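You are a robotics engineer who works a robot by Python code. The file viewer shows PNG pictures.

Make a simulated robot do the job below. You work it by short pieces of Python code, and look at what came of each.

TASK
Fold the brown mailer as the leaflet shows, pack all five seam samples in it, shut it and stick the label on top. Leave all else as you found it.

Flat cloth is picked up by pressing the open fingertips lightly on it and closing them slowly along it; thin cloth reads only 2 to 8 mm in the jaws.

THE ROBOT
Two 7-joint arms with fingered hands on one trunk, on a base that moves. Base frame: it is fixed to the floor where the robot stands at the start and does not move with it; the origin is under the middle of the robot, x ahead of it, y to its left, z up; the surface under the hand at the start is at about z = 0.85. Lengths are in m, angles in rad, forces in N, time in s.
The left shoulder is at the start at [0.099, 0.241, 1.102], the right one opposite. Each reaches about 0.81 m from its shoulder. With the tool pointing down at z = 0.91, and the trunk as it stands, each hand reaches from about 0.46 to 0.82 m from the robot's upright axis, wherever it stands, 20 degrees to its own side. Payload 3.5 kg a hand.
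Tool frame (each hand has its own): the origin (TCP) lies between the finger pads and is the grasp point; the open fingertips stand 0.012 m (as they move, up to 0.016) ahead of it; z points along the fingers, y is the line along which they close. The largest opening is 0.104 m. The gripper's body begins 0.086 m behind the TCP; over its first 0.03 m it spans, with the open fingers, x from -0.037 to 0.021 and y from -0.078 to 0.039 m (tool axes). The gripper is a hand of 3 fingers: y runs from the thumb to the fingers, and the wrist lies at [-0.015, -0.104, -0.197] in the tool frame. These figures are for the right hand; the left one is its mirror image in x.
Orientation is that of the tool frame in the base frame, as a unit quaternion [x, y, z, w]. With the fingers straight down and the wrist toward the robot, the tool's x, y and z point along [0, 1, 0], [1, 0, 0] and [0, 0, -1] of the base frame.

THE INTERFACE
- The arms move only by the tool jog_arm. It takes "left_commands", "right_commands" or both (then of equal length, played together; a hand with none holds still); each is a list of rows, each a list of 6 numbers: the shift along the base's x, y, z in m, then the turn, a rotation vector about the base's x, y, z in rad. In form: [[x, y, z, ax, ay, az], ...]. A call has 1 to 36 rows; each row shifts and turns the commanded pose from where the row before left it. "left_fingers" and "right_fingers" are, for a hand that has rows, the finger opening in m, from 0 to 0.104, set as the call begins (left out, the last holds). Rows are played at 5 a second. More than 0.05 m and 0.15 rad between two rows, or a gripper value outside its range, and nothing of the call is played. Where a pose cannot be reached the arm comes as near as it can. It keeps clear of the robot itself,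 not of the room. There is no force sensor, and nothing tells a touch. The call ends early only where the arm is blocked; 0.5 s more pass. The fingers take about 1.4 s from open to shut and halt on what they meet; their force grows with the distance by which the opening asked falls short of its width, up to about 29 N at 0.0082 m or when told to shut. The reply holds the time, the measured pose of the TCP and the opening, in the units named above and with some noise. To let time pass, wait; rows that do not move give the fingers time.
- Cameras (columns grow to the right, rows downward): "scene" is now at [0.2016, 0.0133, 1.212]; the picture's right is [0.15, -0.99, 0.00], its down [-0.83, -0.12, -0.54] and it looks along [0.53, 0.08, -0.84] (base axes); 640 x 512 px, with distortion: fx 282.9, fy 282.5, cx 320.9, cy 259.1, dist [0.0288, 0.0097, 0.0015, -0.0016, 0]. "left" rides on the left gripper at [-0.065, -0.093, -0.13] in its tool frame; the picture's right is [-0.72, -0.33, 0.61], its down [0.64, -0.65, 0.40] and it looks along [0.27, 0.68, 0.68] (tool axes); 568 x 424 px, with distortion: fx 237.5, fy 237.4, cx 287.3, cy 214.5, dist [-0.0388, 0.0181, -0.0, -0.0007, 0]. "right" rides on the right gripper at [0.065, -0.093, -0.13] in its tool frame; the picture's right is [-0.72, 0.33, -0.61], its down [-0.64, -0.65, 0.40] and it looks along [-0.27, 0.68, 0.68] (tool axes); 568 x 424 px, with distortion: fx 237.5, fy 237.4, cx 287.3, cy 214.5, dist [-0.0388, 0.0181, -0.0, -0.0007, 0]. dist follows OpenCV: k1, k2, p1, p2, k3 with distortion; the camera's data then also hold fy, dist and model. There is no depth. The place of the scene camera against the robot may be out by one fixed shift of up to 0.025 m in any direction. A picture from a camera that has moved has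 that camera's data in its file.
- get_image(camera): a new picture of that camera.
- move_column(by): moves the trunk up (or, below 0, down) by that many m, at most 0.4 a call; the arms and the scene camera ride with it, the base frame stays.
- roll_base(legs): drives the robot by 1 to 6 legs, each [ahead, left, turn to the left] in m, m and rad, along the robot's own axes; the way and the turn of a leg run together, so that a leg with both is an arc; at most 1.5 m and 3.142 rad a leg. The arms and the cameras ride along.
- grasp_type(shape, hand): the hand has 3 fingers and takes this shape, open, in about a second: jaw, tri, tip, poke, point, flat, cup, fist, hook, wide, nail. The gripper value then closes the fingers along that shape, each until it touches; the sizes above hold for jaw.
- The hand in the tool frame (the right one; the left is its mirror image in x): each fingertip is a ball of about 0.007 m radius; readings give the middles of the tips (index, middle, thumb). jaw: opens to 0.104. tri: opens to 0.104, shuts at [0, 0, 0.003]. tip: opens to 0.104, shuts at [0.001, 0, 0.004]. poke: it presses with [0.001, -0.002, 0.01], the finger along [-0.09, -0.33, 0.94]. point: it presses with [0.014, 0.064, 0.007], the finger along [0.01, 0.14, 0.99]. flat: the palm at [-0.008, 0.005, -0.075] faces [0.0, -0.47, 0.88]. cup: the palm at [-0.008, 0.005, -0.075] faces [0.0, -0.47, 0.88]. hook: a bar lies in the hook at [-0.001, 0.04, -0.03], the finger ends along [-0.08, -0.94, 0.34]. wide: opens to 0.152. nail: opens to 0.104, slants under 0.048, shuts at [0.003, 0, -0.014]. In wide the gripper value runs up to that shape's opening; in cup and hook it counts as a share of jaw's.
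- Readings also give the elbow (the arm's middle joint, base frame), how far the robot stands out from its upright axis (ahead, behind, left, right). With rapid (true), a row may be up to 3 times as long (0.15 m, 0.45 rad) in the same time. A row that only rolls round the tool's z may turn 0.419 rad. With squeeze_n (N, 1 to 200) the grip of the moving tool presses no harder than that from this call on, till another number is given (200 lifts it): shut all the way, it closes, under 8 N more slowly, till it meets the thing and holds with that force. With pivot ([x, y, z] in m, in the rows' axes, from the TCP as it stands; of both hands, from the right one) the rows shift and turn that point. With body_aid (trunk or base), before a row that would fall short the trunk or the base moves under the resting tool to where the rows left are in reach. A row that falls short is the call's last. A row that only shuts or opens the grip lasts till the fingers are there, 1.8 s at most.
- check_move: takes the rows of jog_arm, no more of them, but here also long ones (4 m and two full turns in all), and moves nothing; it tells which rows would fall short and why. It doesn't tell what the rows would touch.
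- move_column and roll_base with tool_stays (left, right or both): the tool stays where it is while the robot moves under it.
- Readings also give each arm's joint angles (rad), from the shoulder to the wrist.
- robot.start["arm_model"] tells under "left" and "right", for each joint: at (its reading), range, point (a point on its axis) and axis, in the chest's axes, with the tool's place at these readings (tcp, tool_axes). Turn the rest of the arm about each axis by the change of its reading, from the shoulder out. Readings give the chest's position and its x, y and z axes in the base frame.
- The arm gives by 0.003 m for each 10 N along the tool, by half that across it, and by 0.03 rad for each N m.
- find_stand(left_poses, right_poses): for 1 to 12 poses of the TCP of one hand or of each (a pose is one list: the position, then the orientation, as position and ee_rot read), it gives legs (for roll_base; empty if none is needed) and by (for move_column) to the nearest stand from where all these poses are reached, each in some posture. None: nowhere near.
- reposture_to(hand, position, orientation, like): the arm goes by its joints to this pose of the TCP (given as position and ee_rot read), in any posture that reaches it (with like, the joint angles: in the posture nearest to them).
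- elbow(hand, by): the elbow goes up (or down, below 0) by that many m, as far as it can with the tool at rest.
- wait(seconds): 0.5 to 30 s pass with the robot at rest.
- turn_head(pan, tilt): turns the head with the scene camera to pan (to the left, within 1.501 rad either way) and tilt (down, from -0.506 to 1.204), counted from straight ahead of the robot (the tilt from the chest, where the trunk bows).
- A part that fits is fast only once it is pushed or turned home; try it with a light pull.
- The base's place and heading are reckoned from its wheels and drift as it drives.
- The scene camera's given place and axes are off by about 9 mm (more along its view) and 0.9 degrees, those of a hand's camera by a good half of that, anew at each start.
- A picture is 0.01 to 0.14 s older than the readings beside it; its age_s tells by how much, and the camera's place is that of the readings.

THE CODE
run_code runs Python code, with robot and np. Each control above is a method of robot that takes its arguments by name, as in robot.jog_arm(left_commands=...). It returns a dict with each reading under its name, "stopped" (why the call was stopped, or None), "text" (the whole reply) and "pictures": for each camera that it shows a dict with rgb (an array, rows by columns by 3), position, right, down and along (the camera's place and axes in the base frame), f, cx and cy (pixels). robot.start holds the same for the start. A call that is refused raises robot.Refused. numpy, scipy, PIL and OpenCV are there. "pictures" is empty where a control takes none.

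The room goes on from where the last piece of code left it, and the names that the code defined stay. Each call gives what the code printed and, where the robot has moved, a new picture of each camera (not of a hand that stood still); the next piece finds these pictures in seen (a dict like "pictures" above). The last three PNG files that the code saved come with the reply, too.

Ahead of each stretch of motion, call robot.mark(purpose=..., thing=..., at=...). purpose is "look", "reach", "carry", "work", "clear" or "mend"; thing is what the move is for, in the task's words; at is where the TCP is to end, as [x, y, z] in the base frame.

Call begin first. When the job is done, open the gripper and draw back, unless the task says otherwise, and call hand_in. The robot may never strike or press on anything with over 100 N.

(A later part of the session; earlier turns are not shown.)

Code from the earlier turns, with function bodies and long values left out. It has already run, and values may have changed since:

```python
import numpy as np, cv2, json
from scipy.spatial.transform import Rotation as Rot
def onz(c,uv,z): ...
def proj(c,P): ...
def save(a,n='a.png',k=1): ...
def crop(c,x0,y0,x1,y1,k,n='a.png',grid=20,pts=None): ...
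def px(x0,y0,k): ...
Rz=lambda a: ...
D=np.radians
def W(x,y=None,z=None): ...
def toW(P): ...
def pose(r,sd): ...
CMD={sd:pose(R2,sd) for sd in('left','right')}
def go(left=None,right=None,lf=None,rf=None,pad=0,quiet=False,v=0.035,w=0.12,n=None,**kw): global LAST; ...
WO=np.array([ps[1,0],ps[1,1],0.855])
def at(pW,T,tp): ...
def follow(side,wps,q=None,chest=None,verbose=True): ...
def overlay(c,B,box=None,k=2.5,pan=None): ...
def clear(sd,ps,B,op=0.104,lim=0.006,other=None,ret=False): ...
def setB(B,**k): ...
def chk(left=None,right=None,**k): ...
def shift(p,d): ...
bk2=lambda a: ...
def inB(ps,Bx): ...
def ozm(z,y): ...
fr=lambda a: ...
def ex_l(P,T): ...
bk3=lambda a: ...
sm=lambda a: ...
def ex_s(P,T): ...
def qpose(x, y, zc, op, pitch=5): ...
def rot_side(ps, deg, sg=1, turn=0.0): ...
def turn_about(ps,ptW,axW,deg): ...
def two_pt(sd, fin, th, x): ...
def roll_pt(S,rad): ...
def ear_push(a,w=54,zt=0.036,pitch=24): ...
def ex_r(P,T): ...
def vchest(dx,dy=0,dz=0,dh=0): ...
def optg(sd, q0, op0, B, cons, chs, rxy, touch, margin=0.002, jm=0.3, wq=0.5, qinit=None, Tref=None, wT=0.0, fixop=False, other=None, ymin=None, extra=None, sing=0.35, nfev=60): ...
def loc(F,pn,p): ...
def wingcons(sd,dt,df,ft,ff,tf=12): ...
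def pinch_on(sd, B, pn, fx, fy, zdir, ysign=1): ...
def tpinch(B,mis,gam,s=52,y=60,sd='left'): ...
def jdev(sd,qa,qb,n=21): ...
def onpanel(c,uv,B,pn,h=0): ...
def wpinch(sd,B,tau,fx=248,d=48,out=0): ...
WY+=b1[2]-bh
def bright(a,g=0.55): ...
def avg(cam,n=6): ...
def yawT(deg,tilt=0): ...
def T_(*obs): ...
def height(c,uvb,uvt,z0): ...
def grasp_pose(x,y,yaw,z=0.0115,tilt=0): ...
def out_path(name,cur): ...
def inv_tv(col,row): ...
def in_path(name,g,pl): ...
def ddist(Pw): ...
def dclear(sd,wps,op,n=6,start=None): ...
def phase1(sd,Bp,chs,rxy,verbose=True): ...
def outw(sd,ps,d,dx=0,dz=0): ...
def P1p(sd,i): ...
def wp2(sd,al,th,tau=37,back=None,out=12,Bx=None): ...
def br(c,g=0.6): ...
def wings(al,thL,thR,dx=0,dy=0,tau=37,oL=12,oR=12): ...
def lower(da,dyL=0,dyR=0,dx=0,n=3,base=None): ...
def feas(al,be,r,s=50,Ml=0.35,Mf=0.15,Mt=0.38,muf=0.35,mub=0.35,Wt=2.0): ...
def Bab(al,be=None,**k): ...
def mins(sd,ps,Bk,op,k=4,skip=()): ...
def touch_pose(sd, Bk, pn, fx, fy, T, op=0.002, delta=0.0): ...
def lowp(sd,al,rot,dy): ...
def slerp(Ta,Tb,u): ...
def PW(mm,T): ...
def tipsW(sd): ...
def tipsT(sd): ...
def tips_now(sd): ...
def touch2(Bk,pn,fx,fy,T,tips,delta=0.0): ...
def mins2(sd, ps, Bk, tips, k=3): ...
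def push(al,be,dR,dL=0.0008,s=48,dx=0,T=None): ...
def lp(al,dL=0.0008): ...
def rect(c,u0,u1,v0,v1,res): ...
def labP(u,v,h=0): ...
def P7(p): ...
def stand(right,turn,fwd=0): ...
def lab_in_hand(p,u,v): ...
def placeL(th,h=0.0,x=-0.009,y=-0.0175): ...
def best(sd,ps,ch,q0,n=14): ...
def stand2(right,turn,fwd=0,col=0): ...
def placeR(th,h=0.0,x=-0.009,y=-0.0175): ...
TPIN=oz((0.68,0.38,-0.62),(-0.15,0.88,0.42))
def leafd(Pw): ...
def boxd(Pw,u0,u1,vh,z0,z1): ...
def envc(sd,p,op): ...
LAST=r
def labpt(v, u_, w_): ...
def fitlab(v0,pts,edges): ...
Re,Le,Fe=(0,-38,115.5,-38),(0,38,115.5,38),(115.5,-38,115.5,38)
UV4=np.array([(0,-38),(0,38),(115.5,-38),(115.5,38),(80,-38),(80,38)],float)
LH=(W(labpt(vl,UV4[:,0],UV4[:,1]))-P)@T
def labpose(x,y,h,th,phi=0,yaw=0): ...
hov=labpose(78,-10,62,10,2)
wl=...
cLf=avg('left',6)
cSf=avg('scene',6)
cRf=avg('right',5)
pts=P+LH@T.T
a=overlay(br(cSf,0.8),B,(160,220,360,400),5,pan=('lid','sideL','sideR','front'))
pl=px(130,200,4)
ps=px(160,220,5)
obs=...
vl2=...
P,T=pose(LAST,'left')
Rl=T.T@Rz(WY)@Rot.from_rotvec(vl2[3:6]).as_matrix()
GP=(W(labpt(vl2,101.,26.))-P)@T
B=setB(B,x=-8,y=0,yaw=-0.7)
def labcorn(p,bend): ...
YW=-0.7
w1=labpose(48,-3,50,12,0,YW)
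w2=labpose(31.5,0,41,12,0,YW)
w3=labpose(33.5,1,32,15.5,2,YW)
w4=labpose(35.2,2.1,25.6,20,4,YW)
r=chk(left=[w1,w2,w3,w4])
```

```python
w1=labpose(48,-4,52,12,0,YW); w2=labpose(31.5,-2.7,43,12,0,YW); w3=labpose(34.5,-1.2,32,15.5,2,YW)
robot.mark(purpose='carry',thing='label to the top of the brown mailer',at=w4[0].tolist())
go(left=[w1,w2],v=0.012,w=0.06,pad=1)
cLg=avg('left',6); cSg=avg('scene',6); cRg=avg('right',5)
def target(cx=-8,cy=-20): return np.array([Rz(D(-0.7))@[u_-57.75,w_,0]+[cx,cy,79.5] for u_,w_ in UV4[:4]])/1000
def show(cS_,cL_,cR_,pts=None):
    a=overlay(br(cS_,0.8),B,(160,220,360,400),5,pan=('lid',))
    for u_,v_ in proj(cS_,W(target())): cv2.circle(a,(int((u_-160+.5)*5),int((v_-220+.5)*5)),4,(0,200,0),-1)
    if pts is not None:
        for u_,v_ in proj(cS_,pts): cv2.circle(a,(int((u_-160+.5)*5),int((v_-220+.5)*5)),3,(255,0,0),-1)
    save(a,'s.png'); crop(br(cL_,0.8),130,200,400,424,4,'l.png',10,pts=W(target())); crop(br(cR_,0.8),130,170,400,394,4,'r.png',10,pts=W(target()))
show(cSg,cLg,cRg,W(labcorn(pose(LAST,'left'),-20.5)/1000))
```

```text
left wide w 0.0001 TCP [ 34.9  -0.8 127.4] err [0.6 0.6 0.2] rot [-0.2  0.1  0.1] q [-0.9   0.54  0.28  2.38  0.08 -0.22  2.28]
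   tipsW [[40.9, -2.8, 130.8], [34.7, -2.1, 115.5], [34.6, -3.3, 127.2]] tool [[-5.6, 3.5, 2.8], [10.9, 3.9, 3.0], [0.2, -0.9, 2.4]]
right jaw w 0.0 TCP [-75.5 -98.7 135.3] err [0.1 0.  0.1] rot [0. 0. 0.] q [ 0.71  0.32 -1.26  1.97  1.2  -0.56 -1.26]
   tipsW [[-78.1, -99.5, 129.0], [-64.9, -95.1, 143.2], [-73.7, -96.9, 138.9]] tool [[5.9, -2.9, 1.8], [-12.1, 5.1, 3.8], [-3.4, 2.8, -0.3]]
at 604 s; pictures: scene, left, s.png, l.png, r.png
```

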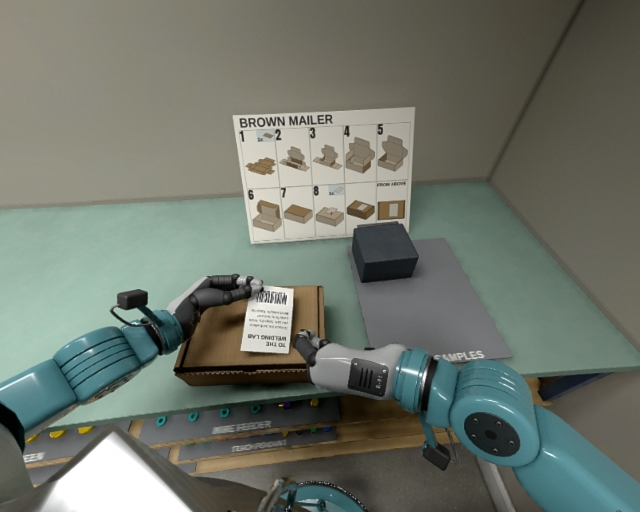

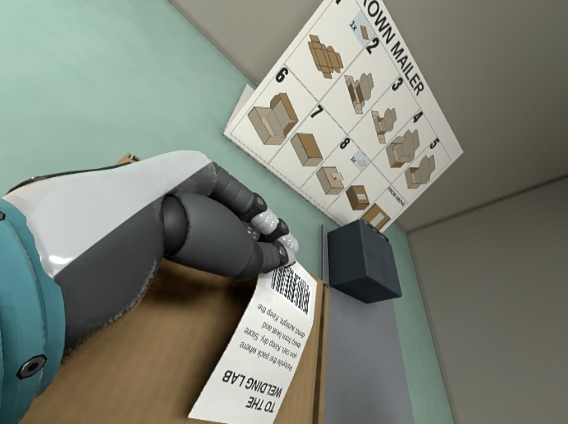

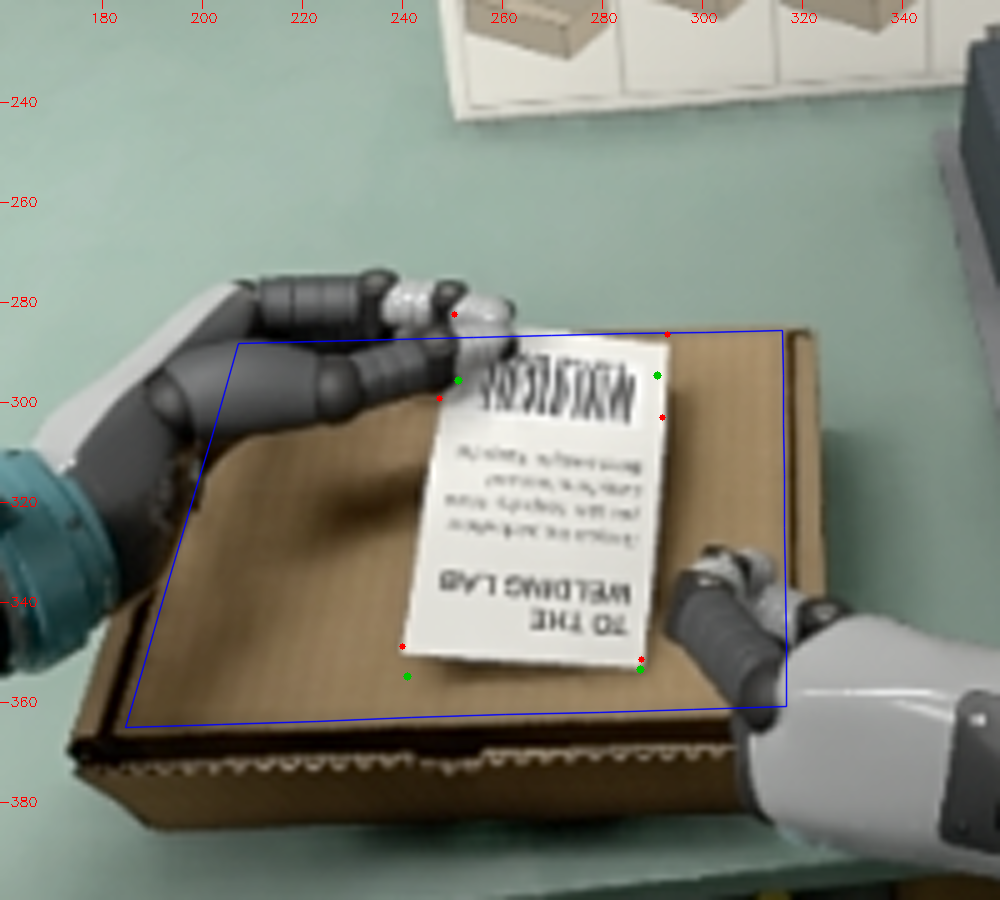

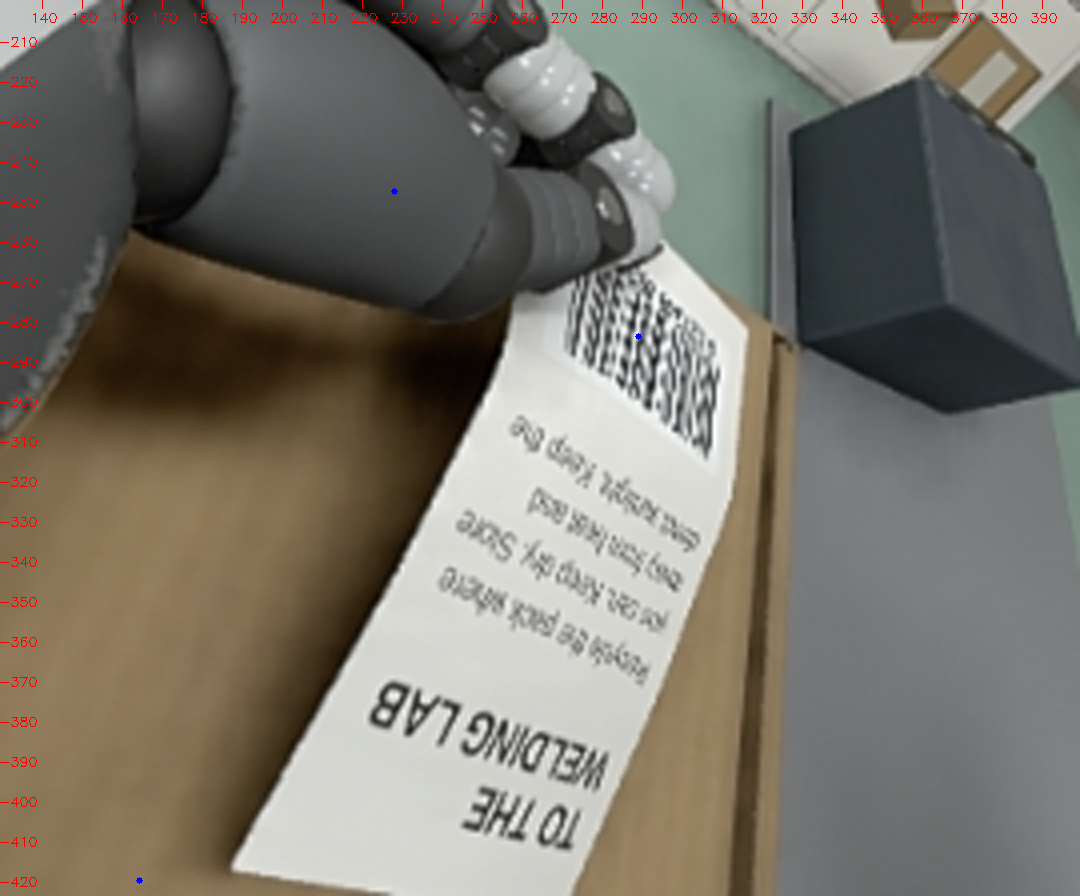

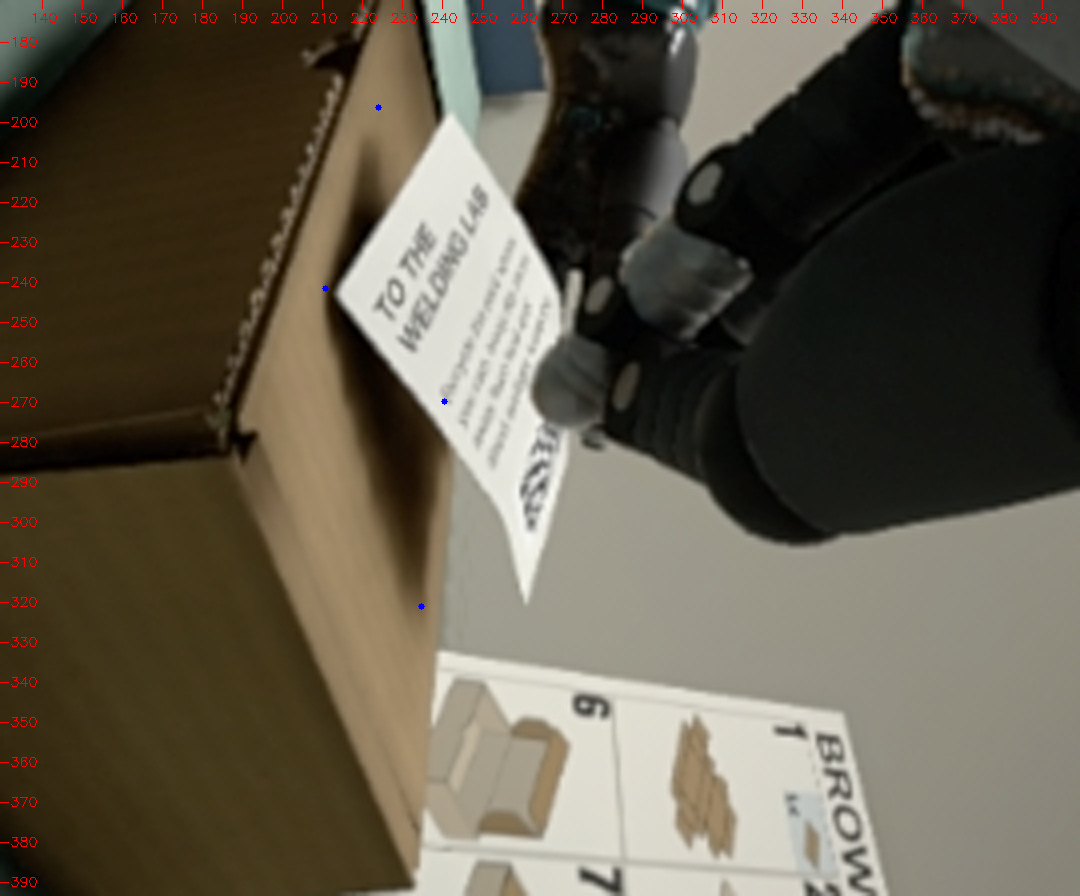

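```python
go(left=[w3,w4],v=0.005,w=0.035,pad=1)
cLg=avg('left',6); cSg=avg('scene',6); cRg=avg('right',5)
show(cSg,cLg,cRg,W(labcorn(pose(LAST,'left'),2)/1000))
```

```text
left wide w 0.0001 TCP [ 38.3   3.3 109.2] err [ 0.5  0.4 -1. ] rot [ 0.   0.1 -0.3] q [-0.87  0.51  0.26  2.37 -0.01 -0.28  2.19]
   tipsW [[44.0, 0.8, 112.7], [39.0, 3.6, 97.3], [38.0, 0.8, 108.6]] tool [[-5.6, 3.5, 2.8], [10.9, 3.9, 3.0], [0.2, -0.9, 2.4]]
right jaw w 0.0 TCP [-75.5 -98.7 135.3] err [0.1 0.  0.1] rot [0. 0. 0.] q [ 0.71  0.32 -1.26  1.97  1.2  -0.56 -1.26]
   tipsW [[-78.1, -99.5, 129.0], [-64.9, -95.1, 143.2], [-73.7, -96.9, 138.9]] tool [[5.9, -2.9, 1.8], [-12.1, 5.1, 3.8], [-3.4, 2.8, -0.3]]
at 605 s; pictures: scene, left, s.png, l.png, r.png
```

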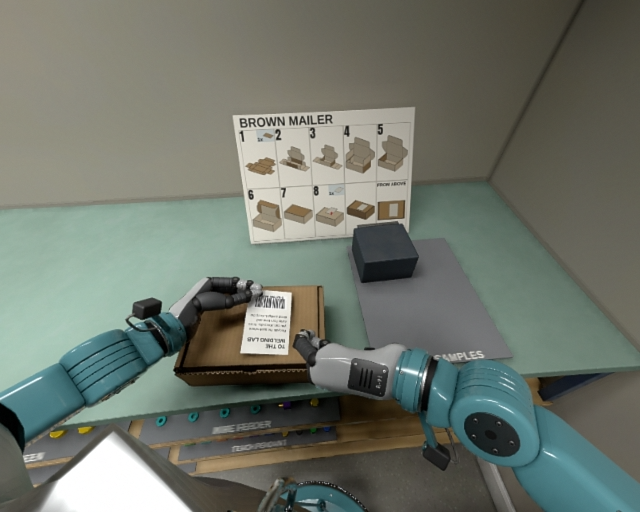

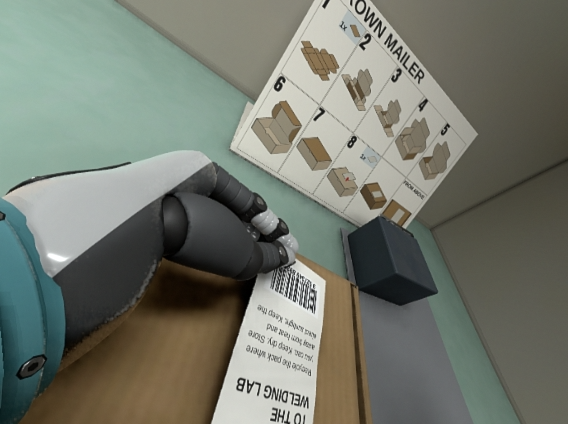

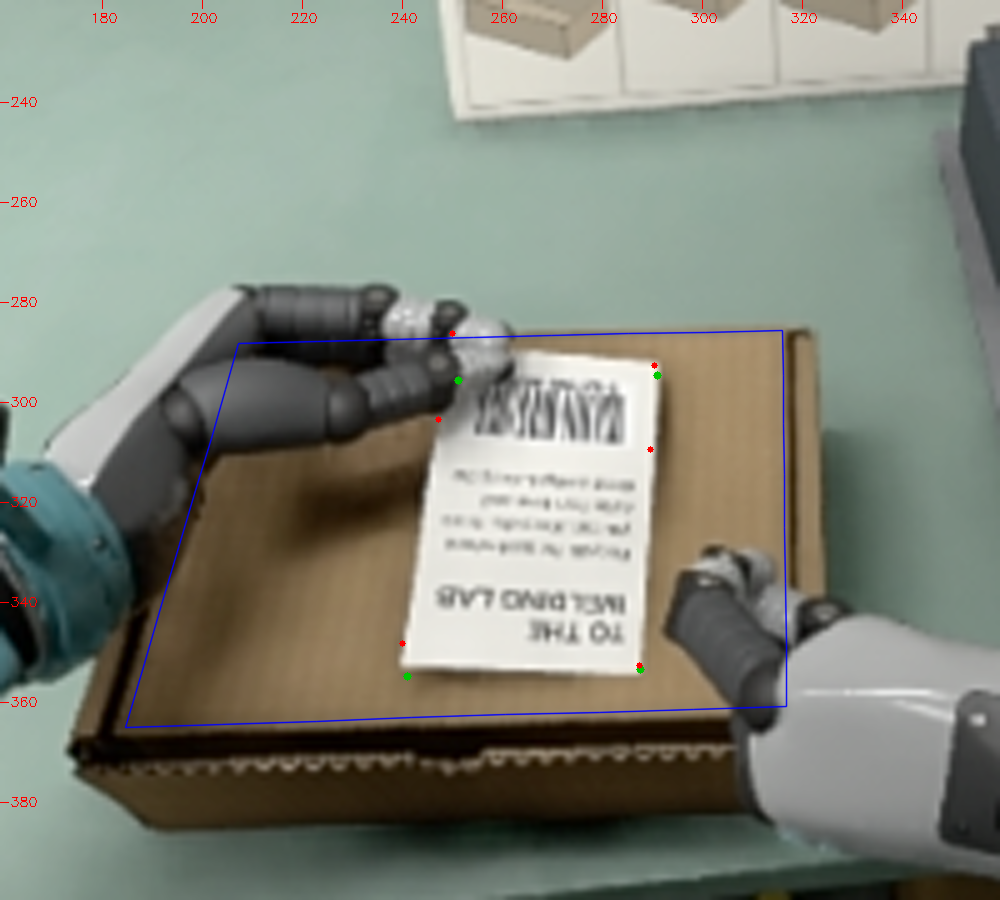

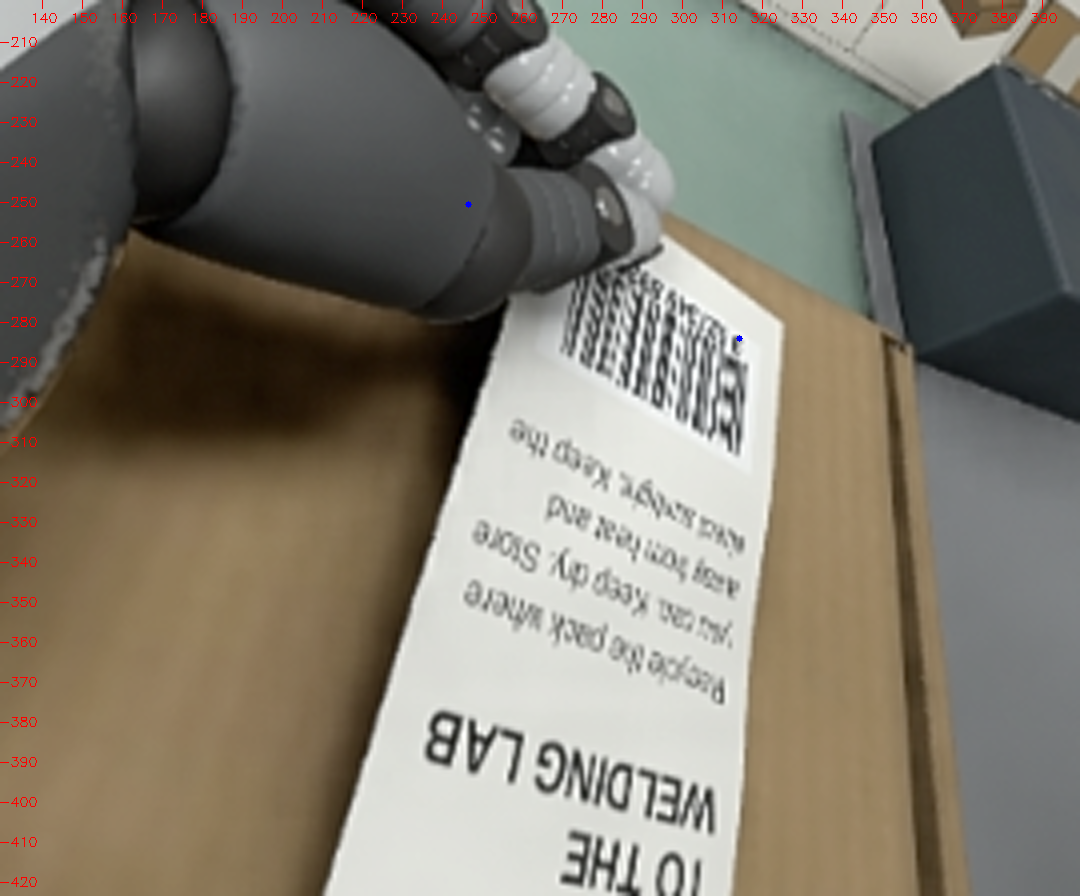

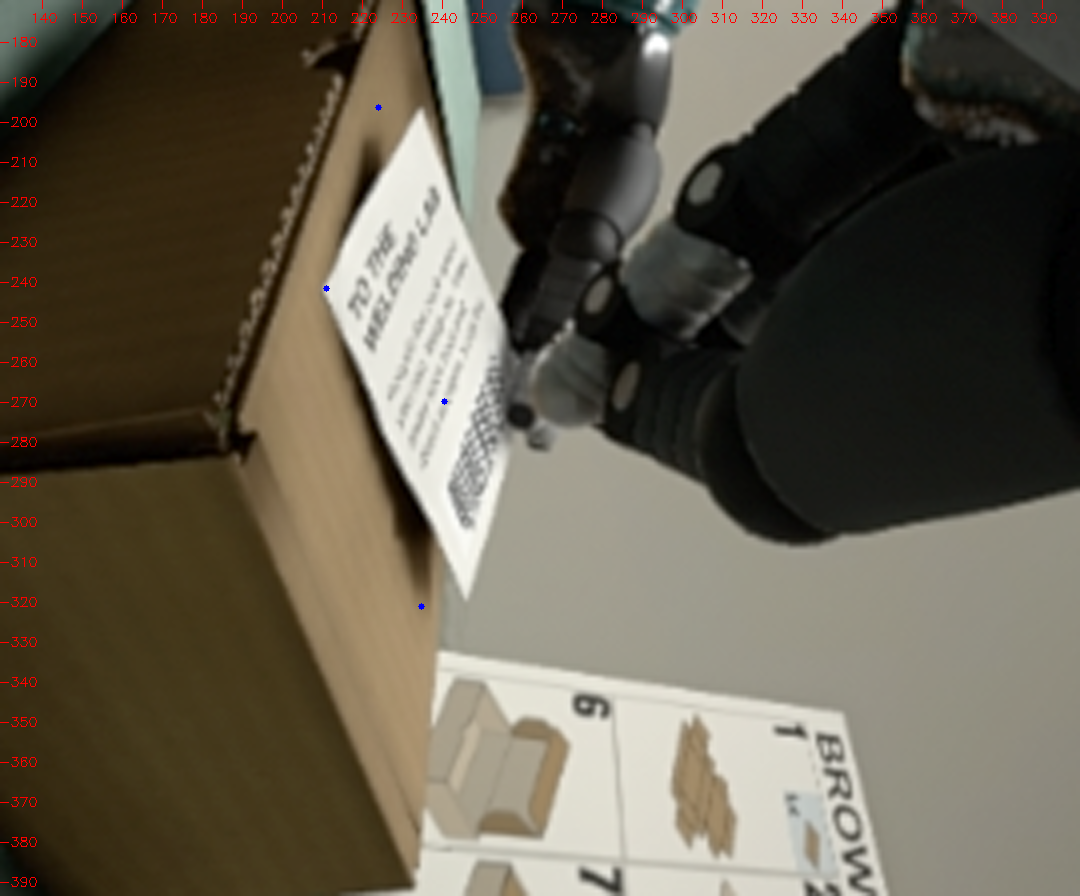

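```python
tp=tipsT('right')[0]; TR3=tipsT('right')
def pr_(x,y,z,T=None): return at([x/1000,y/1000,z/1000],TPIN if T is None else T,tp)
wpr=[pr_(-60,-55,120),pr_(-48,-25,104),pr_(-47,-22,92),pr_(-47,-22,83.5)]
wpl=[CMD['left'],CMD['left'],shift(CMD['left'],[-0.0005,0,0]),shift(CMD['left'],[-0.003,0,0])]
follow('right',wpr+[pr_(-8,-20,84),pr_(30,-20,85)])
for p in wpr+[pr_(30,-20,85)]: print(mins2('right',p,B,TR3,3),[k for k in clear('right',p,B,0.002,0.06,other=(CMD['left'],0.002)) if k[0]=='other'])
r=chk(left=wpl,right=wpr); assert 'every row' in r['text']
robot.mark(purpose='work',thing='label: press its near end onto the lid',at=wpr[-1][0].tolist())
go(right=wpr[:2],v=0.02,quiet=True)
go(left=wpl[2:],right=wpr[2:],v=0.005,pad=3)
cLg=avg('left',6); cSg=avg('scene',6); cRg=avg('right',5)
show(cSg,cLg,cRg); crop(br(cRg,0.8),170,170,440,424,3.6,'r.png',10,pts=W(target()))
```

```text
[ 0.7   0.17 -1.29  1.85  1.12 -0.56 -1.23] 0.0001 elbow [-0.37 -0.42  0.17] wrist [-0.17 -0.23  0.22]
[ 0.68  0.07 -1.32  1.73  1.09 -0.53 -1.25] 0.0 elbow [-0.36 -0.39  0.16] wrist [-0.16 -0.2   0.2 ]
[ 0.67  0.07 -1.34  1.7   1.12 -0.5  -1.3 ] 0.0 elbow [-0.36 -0.39  0.16] wrist [-0.15 -0.19  0.19]
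[ 0.67  0.07 -1.36  1.67  1.15 -0.47 -1.34] 0.0 elbow [-0.36 -0.39  0.16] wrist [-0.15 -0.19  0.18]
[ 0.75 -0.02 -1.35  1.5   1.35 -0.46 -1.49] 0.0001 elbow [-0.33 -0.37  0.18] wrist [-0.12 -0.19  0.18]
[ 0.78 -0.12 -1.3   1.31  1.53 -0.5  -1.69] 0.0002 elbow [-0.31 -0.35  0.19] wrist [-0.08 -0.19  0.18]
[(34.1, 'lid', 'idxT'), (40.3, 'tuck', 'idxT'), (45.4, 'front', 'idxT')] []
[(17.9, 'lid', 'idxT'), (33.9, 'tuck', 'idxT'), (41.6, 'front', 'idx1')] [('other', 'midT', 35.6)]
[(5.9, 'lid', 'idxT'), (26.0, 'tuck', 'idx0'), (32.9, 'front', 'th2')] [('other', 'midT', 34.9)]
[(-2.6, 'lid', 'idxT'), (19.7, 'tuck', 'idx1'), (25.3, 'front', 'th2')] [('other', 'midT', 37.4)]
[(-2.5, 'lid', 'idxT'), (14.7, 'sideR', 'cam'), (17.4, 'stripR', 'cam')] [('other', 'mid1', -16.5)]
every row is in reach
left wide w 0.0001 TCP [ 35.1   3.7 108.7] err [ 0.3  0.8 -1.5] rot [ 0.   0.1 -0.3] q [-0.88  0.5   0.26  2.37 -0.02 -0.27  2.19]
   tipsW [[40.8, 1.2, 112.2], [35.8, 4.0, 96.8], [34.8, 1.2, 108.1]] tool [[-5.6, 3.5, 2.8], [10.9, 3.9, 3.0], [0.2, -0.9, 2.4]]
right jaw w 0.0 TCP [-44.3 -20.3  90.8] err [0.1 0.9 1.1] rot [-0.2 -0.2 -0. ] q [ 0.68  0.06 -1.36  1.67  1.14 -0.47 -1.32]
   tipsW [[-46.9, -21.1, 84.6], [-33.7, -16.6, 98.6], [-42.1, -18.6, 93.6]] tool [[5.9, -2.9, 1.8], [-12.1, 5.1, 3.8], [-3.1, 2.4, 0.4]]
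at 609 s; pictures: scene, right, left, s.png, l.png, r.png
```

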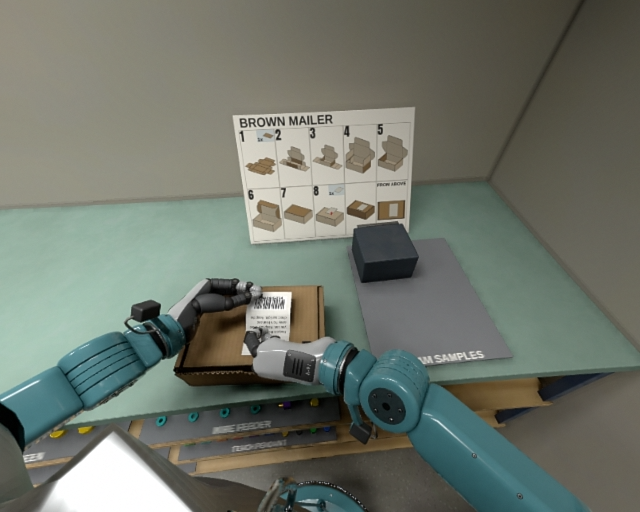

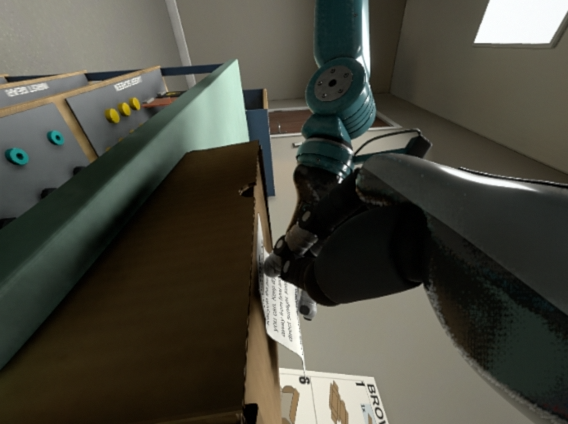

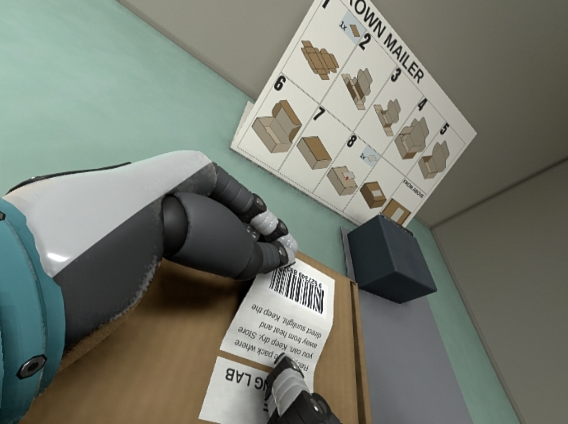

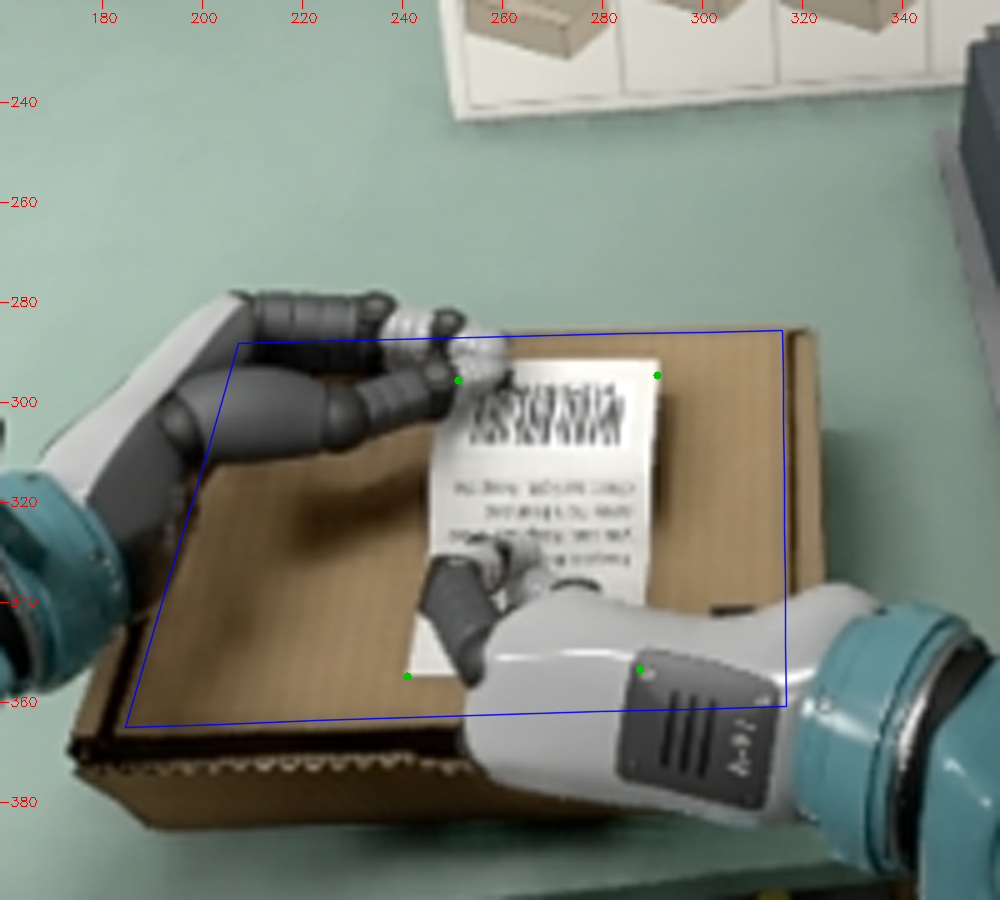

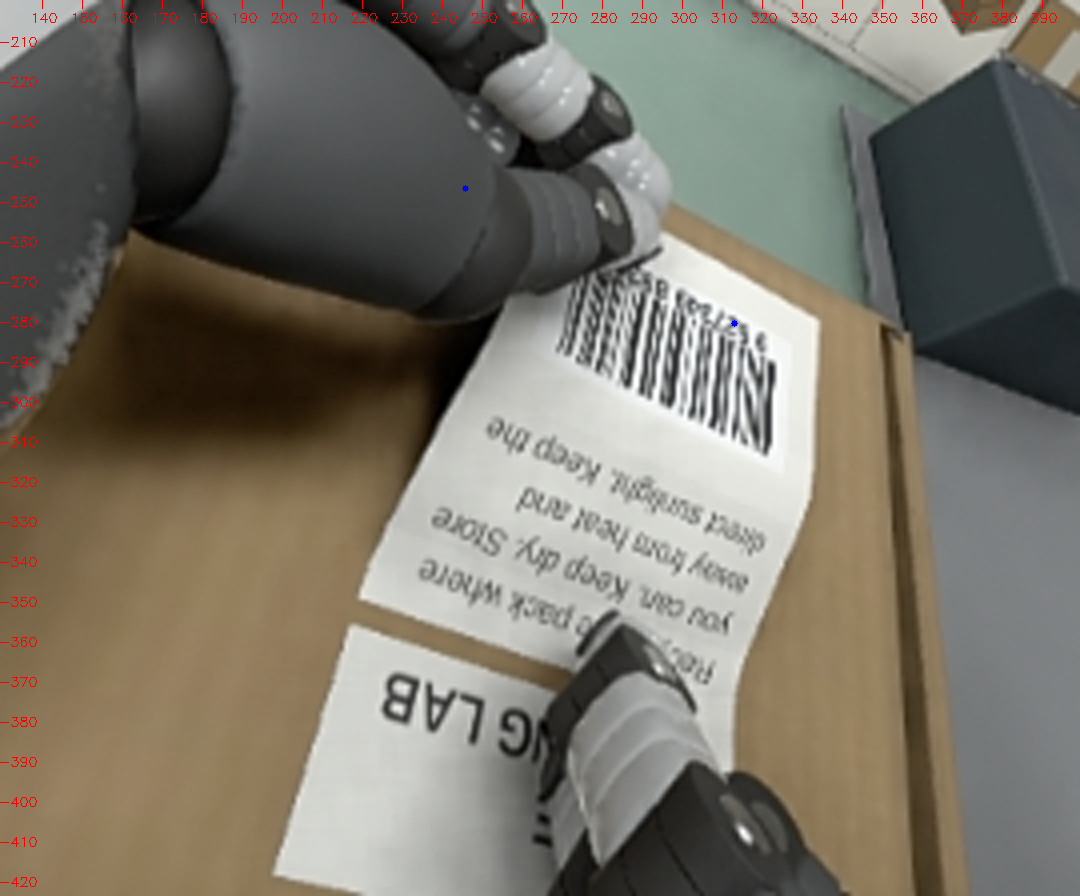

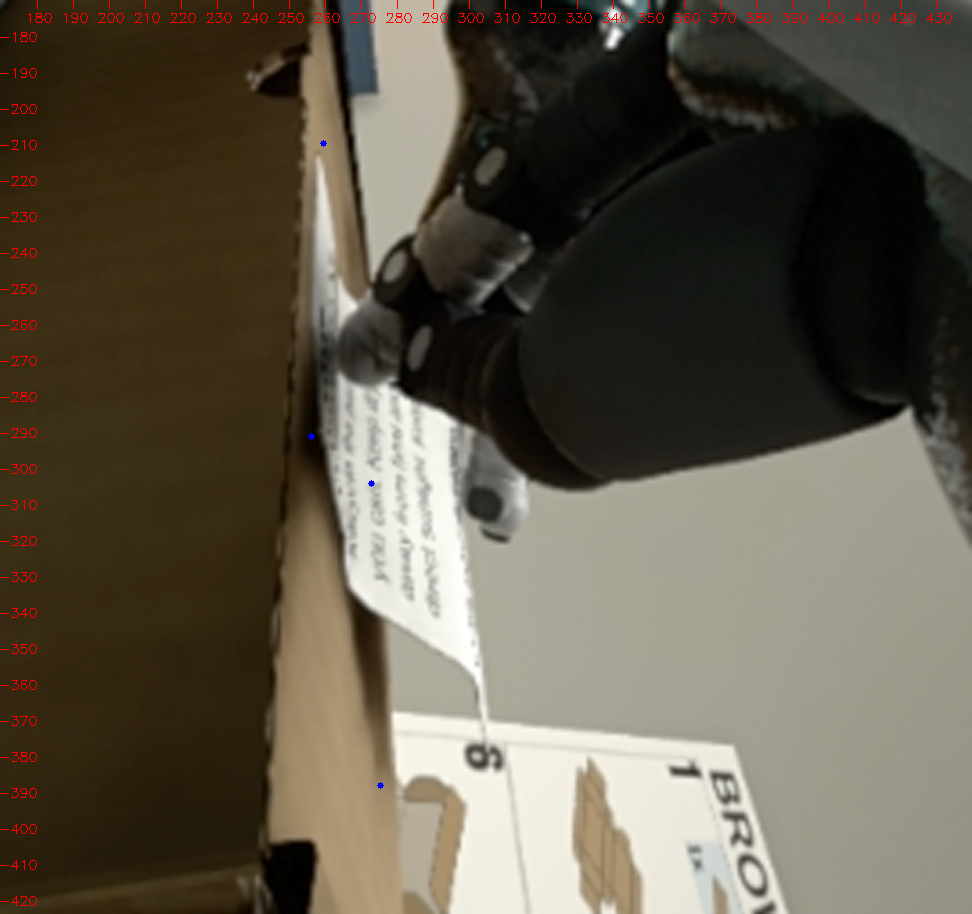

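```python
p0=CMD['left']; Tq=p0[1]
wl=[shift(p0,[-0.002,0.001,0.003]),shift(p0,[-0.004,0.02,0.007]),shift(p0,[0.0,0.05,0.014]),shift(p0,[0.015,0.10,0.04])]
follow('left',wl)
for p in wl: print(mins('left',p,B,0.02,2))
r=chk(left=wl); assert 'every row' in r['text']
robot.mark(purpose='clear',thing='label',at=wl[-1][0].tolist())
go(left=wl[:1],lf=0.018,n=2,quiet=True)
go(left=wl[1:],v=0.018,pad=1)
cLg=avg('left',6); cSg=avg('scene',6); cRg=avg('right',5)
show(cSg,cLg,cRg); crop(br(cRg,0.8),170,170,440,424,3.6,'r.png',10,pts=W(target()))
```

```text
[-0.9   0.49  0.27  2.39 -0.02 -0.28  2.19] 0.0 elbow [-0.32  0.34  0.24] wrist [-0.12  0.16  0.18]
[-0.97  0.51  0.33  2.39  0.01 -0.22  2.21] 0.0 elbow [-0.32  0.35  0.26] wrist [-0.12  0.18  0.18]
[-1.08  0.55  0.44  2.37  0.06 -0.13  2.25] 0.0001 elbow [-0.32  0.36  0.29] wrist [-0.11  0.21  0.19]
[-1.15  0.49  0.69  2.33  1.61 -0.17  0.82] 0.0002 elbow [-0.34  0.37  0.31] wrist [-0.1   0.26  0.22]
[(6.9, 'lid', 'mid2'), (13.6, 'back', 'mid2')]
[(11.0, 'lid', 'mid2'), (14.6, 'stripL', 'palm0')]
[(17.4, 'stripL', 'mid2'), (17.9, 'lid', 'mid2')]
[(44.7, 'stripL', 'mid0'), (46.5, 'lid', 'midT')]
every row is in reach
left wide w 0.0182 TCP [ 49.4 100.8 150.7] err [-0.4 -2.1  0.5] rot [ 0.   0.1 -0.3] q [-0.91  0.25  0.78  2.32  1.5  -0.53  0.8 ]
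   tipsW [[67.2, 100.4, 151.2], [61.3, 104.6, 135.3], [34.4, 92.0, 153.6]] tool [[-6.5, 16.0, 4.6], [11.0, 16.2, 3.5], [0.7, -17.2, 3.8]]
right jaw w 0.0 TCP [-44.1 -20.2  90.6] err [0.2 1.1 0.9] rot [-0.1 -0.1  0. ] q [ 0.68  0.06 -1.36  1.67  1.15 -0.47 -1.33]
   tipsW [[-46.8, -20.9, 84.4], [-33.5, -16.5, 98.4], [-42.3, -18.1, 93.3]] tool [[5.9, -2.9, 1.8], [-12.1, 5.1, 3.8], [-2.7, 2.7, 0.4]]
at 613 s; pictures: scene, left, s.png, l.png, r.png
```

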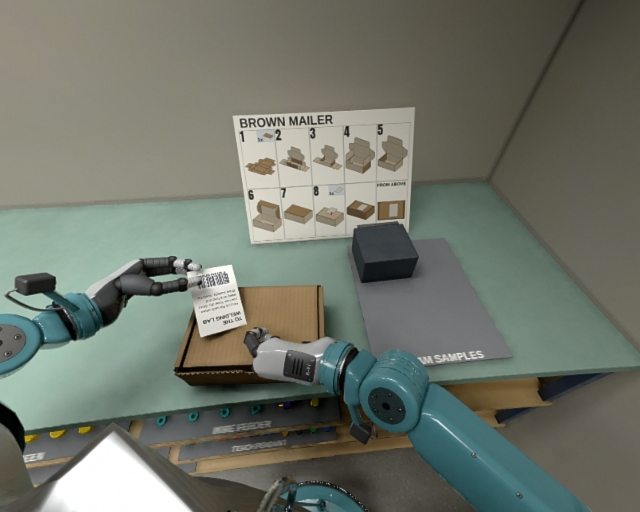

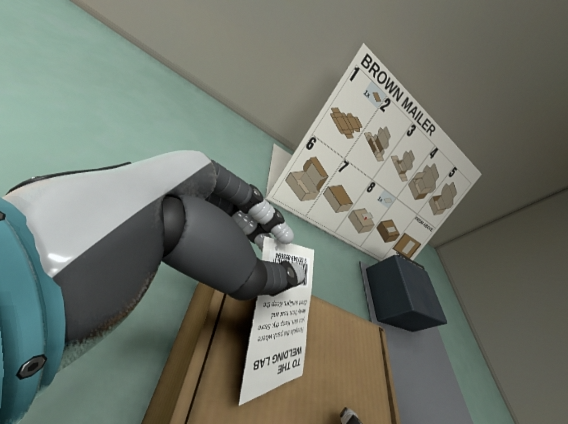

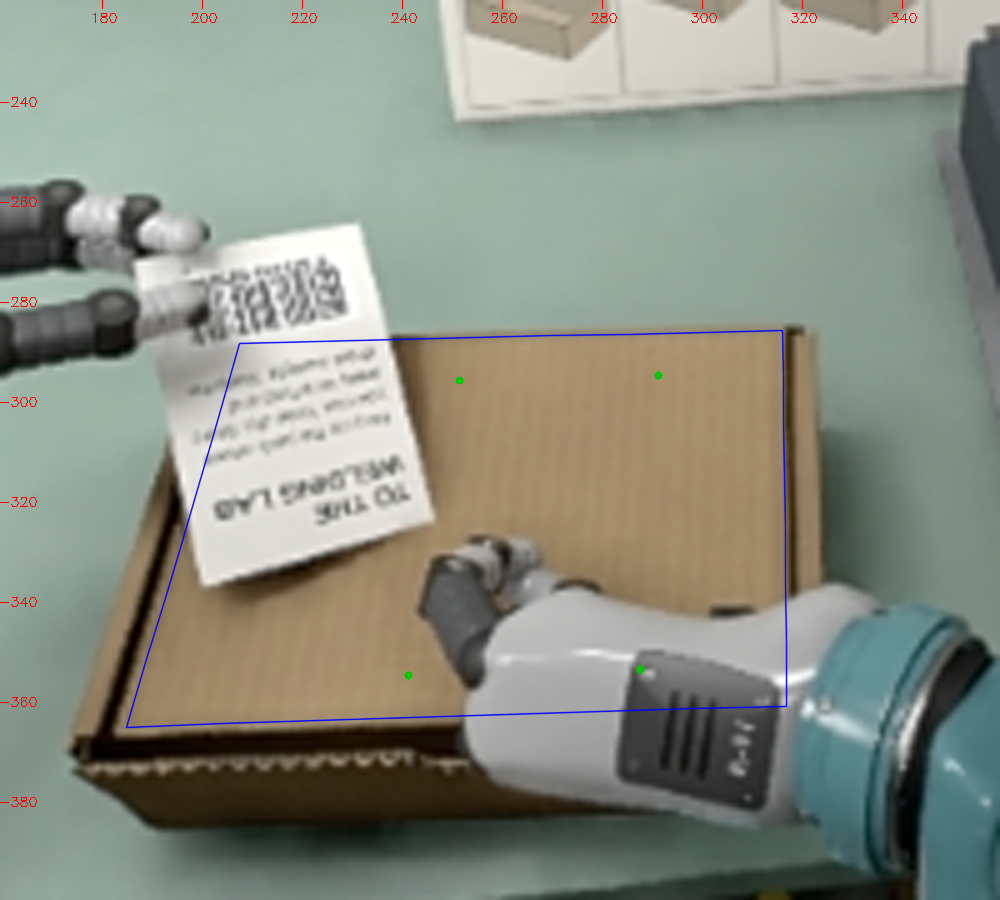

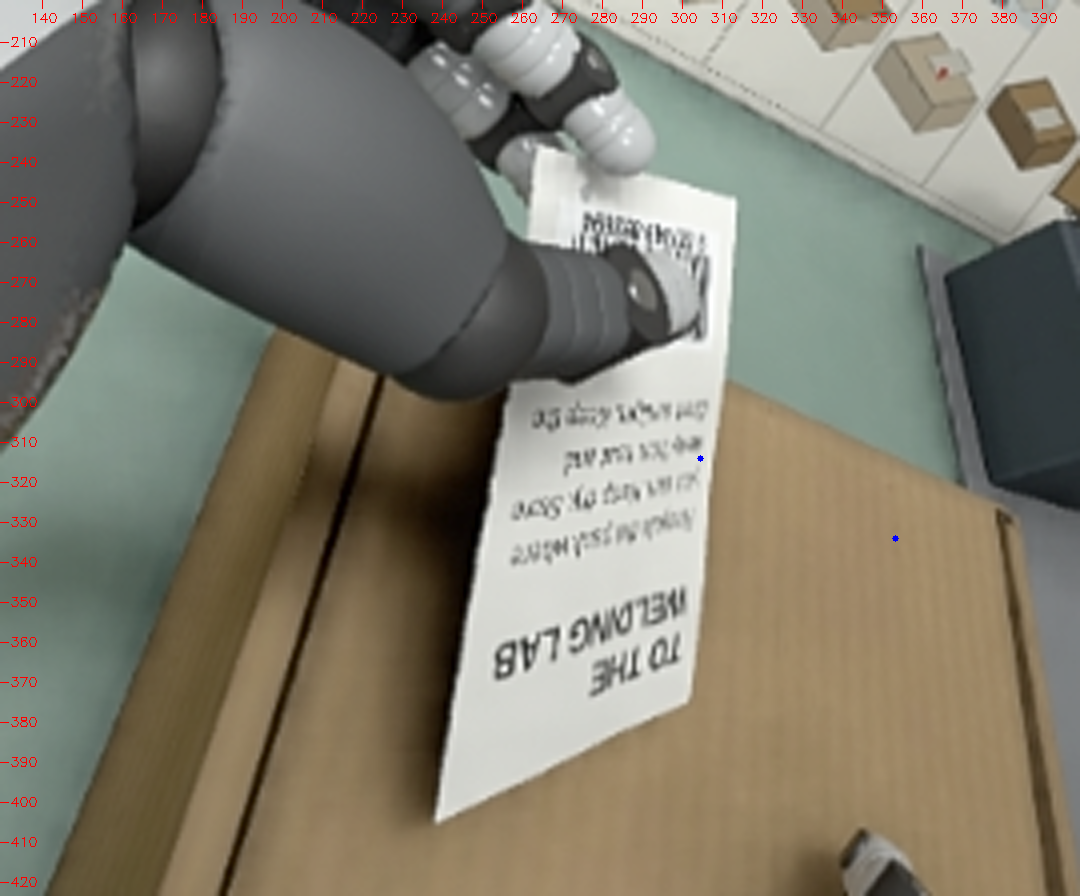

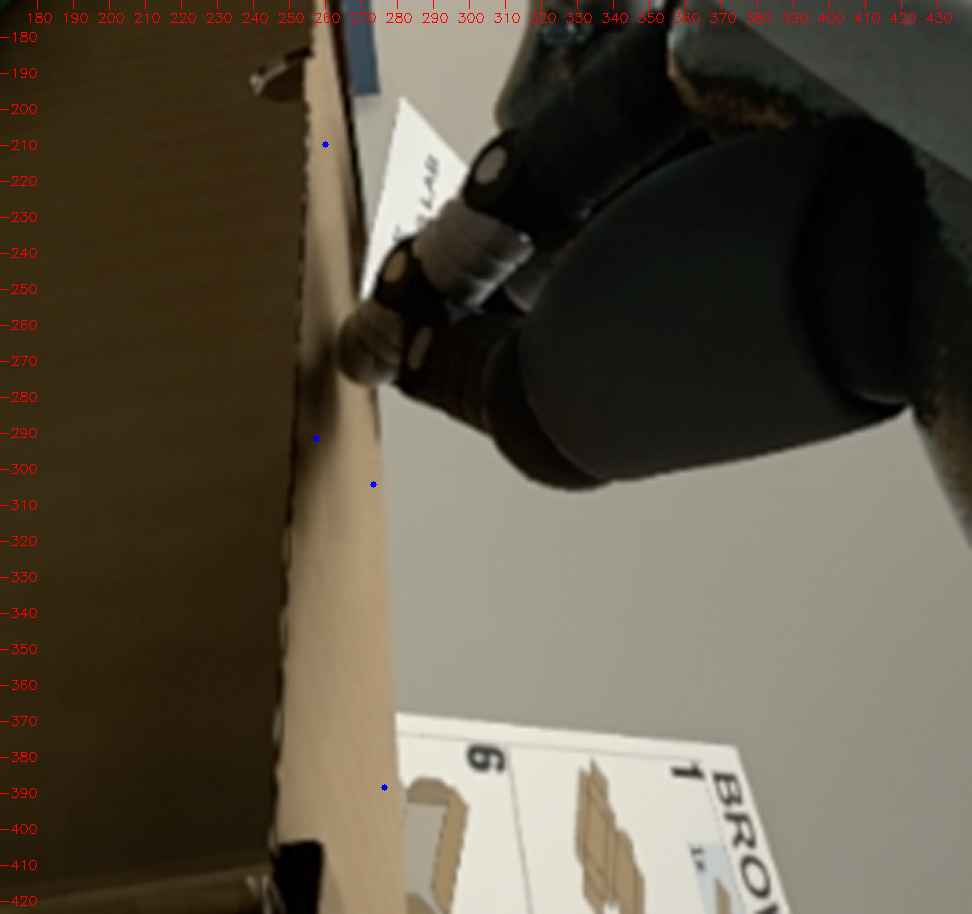

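```python
cLh=avg('left',8); cSh=avg('scene',8); cRh=avg('right',6)
P,T=pose(LAST,'left'); tw=P+tipsT('left')@T.T
crop(br(cLh,0.8),235,205,325,295,11,'l.png',10,pts=tw); crop(br(cSh,0.8),165,245,260,345,10,'s.png',10,pts=tw)
pl=px(130,200,4); ps=px(160,220,5); prr=px(170,170,3.6)
obs={'nearL':((cSh,ps(203,588)),(cLh,pl(436,824)),(cRh,prr(400,95))),'nearR':((cSh,ps(436,520)),(cLh,pl(691,702))),'farR':((cSh,ps(359,222)),(cLh,pl(737,198))),'farL':((cSh,ps(133,260)),(cLh,pl(535,144)))}
for n,o in obs.items(): print(n,T_(*o))
print(tips_now('left')*1000)
```

```text
nearL (array([-38. ,  85.5,  96.7]), [[0.4, -1.0], [-1.3, 2.7], [-0.2, -0.1]])
nearR (array([-7. , 17.7, 79. ]), [[0.2, -0.8], [-0.8, 1.7]])
farR (array([ 90.8,  50.4, 129.4]), [[-0.1, -0.8], [-0.6, 1.4]])
farL (array([ 59.3, 117.4, 148.9]), [[-0.0, -0.5], [-0.6, 1.1]])
[[ 67.2122 100.3884 151.2254]
 [ 61.3145 104.585  135.2533]
 [ 34.3589  92.0476 153.6367]]
at 613 s; pictures: l.png, s.png
```

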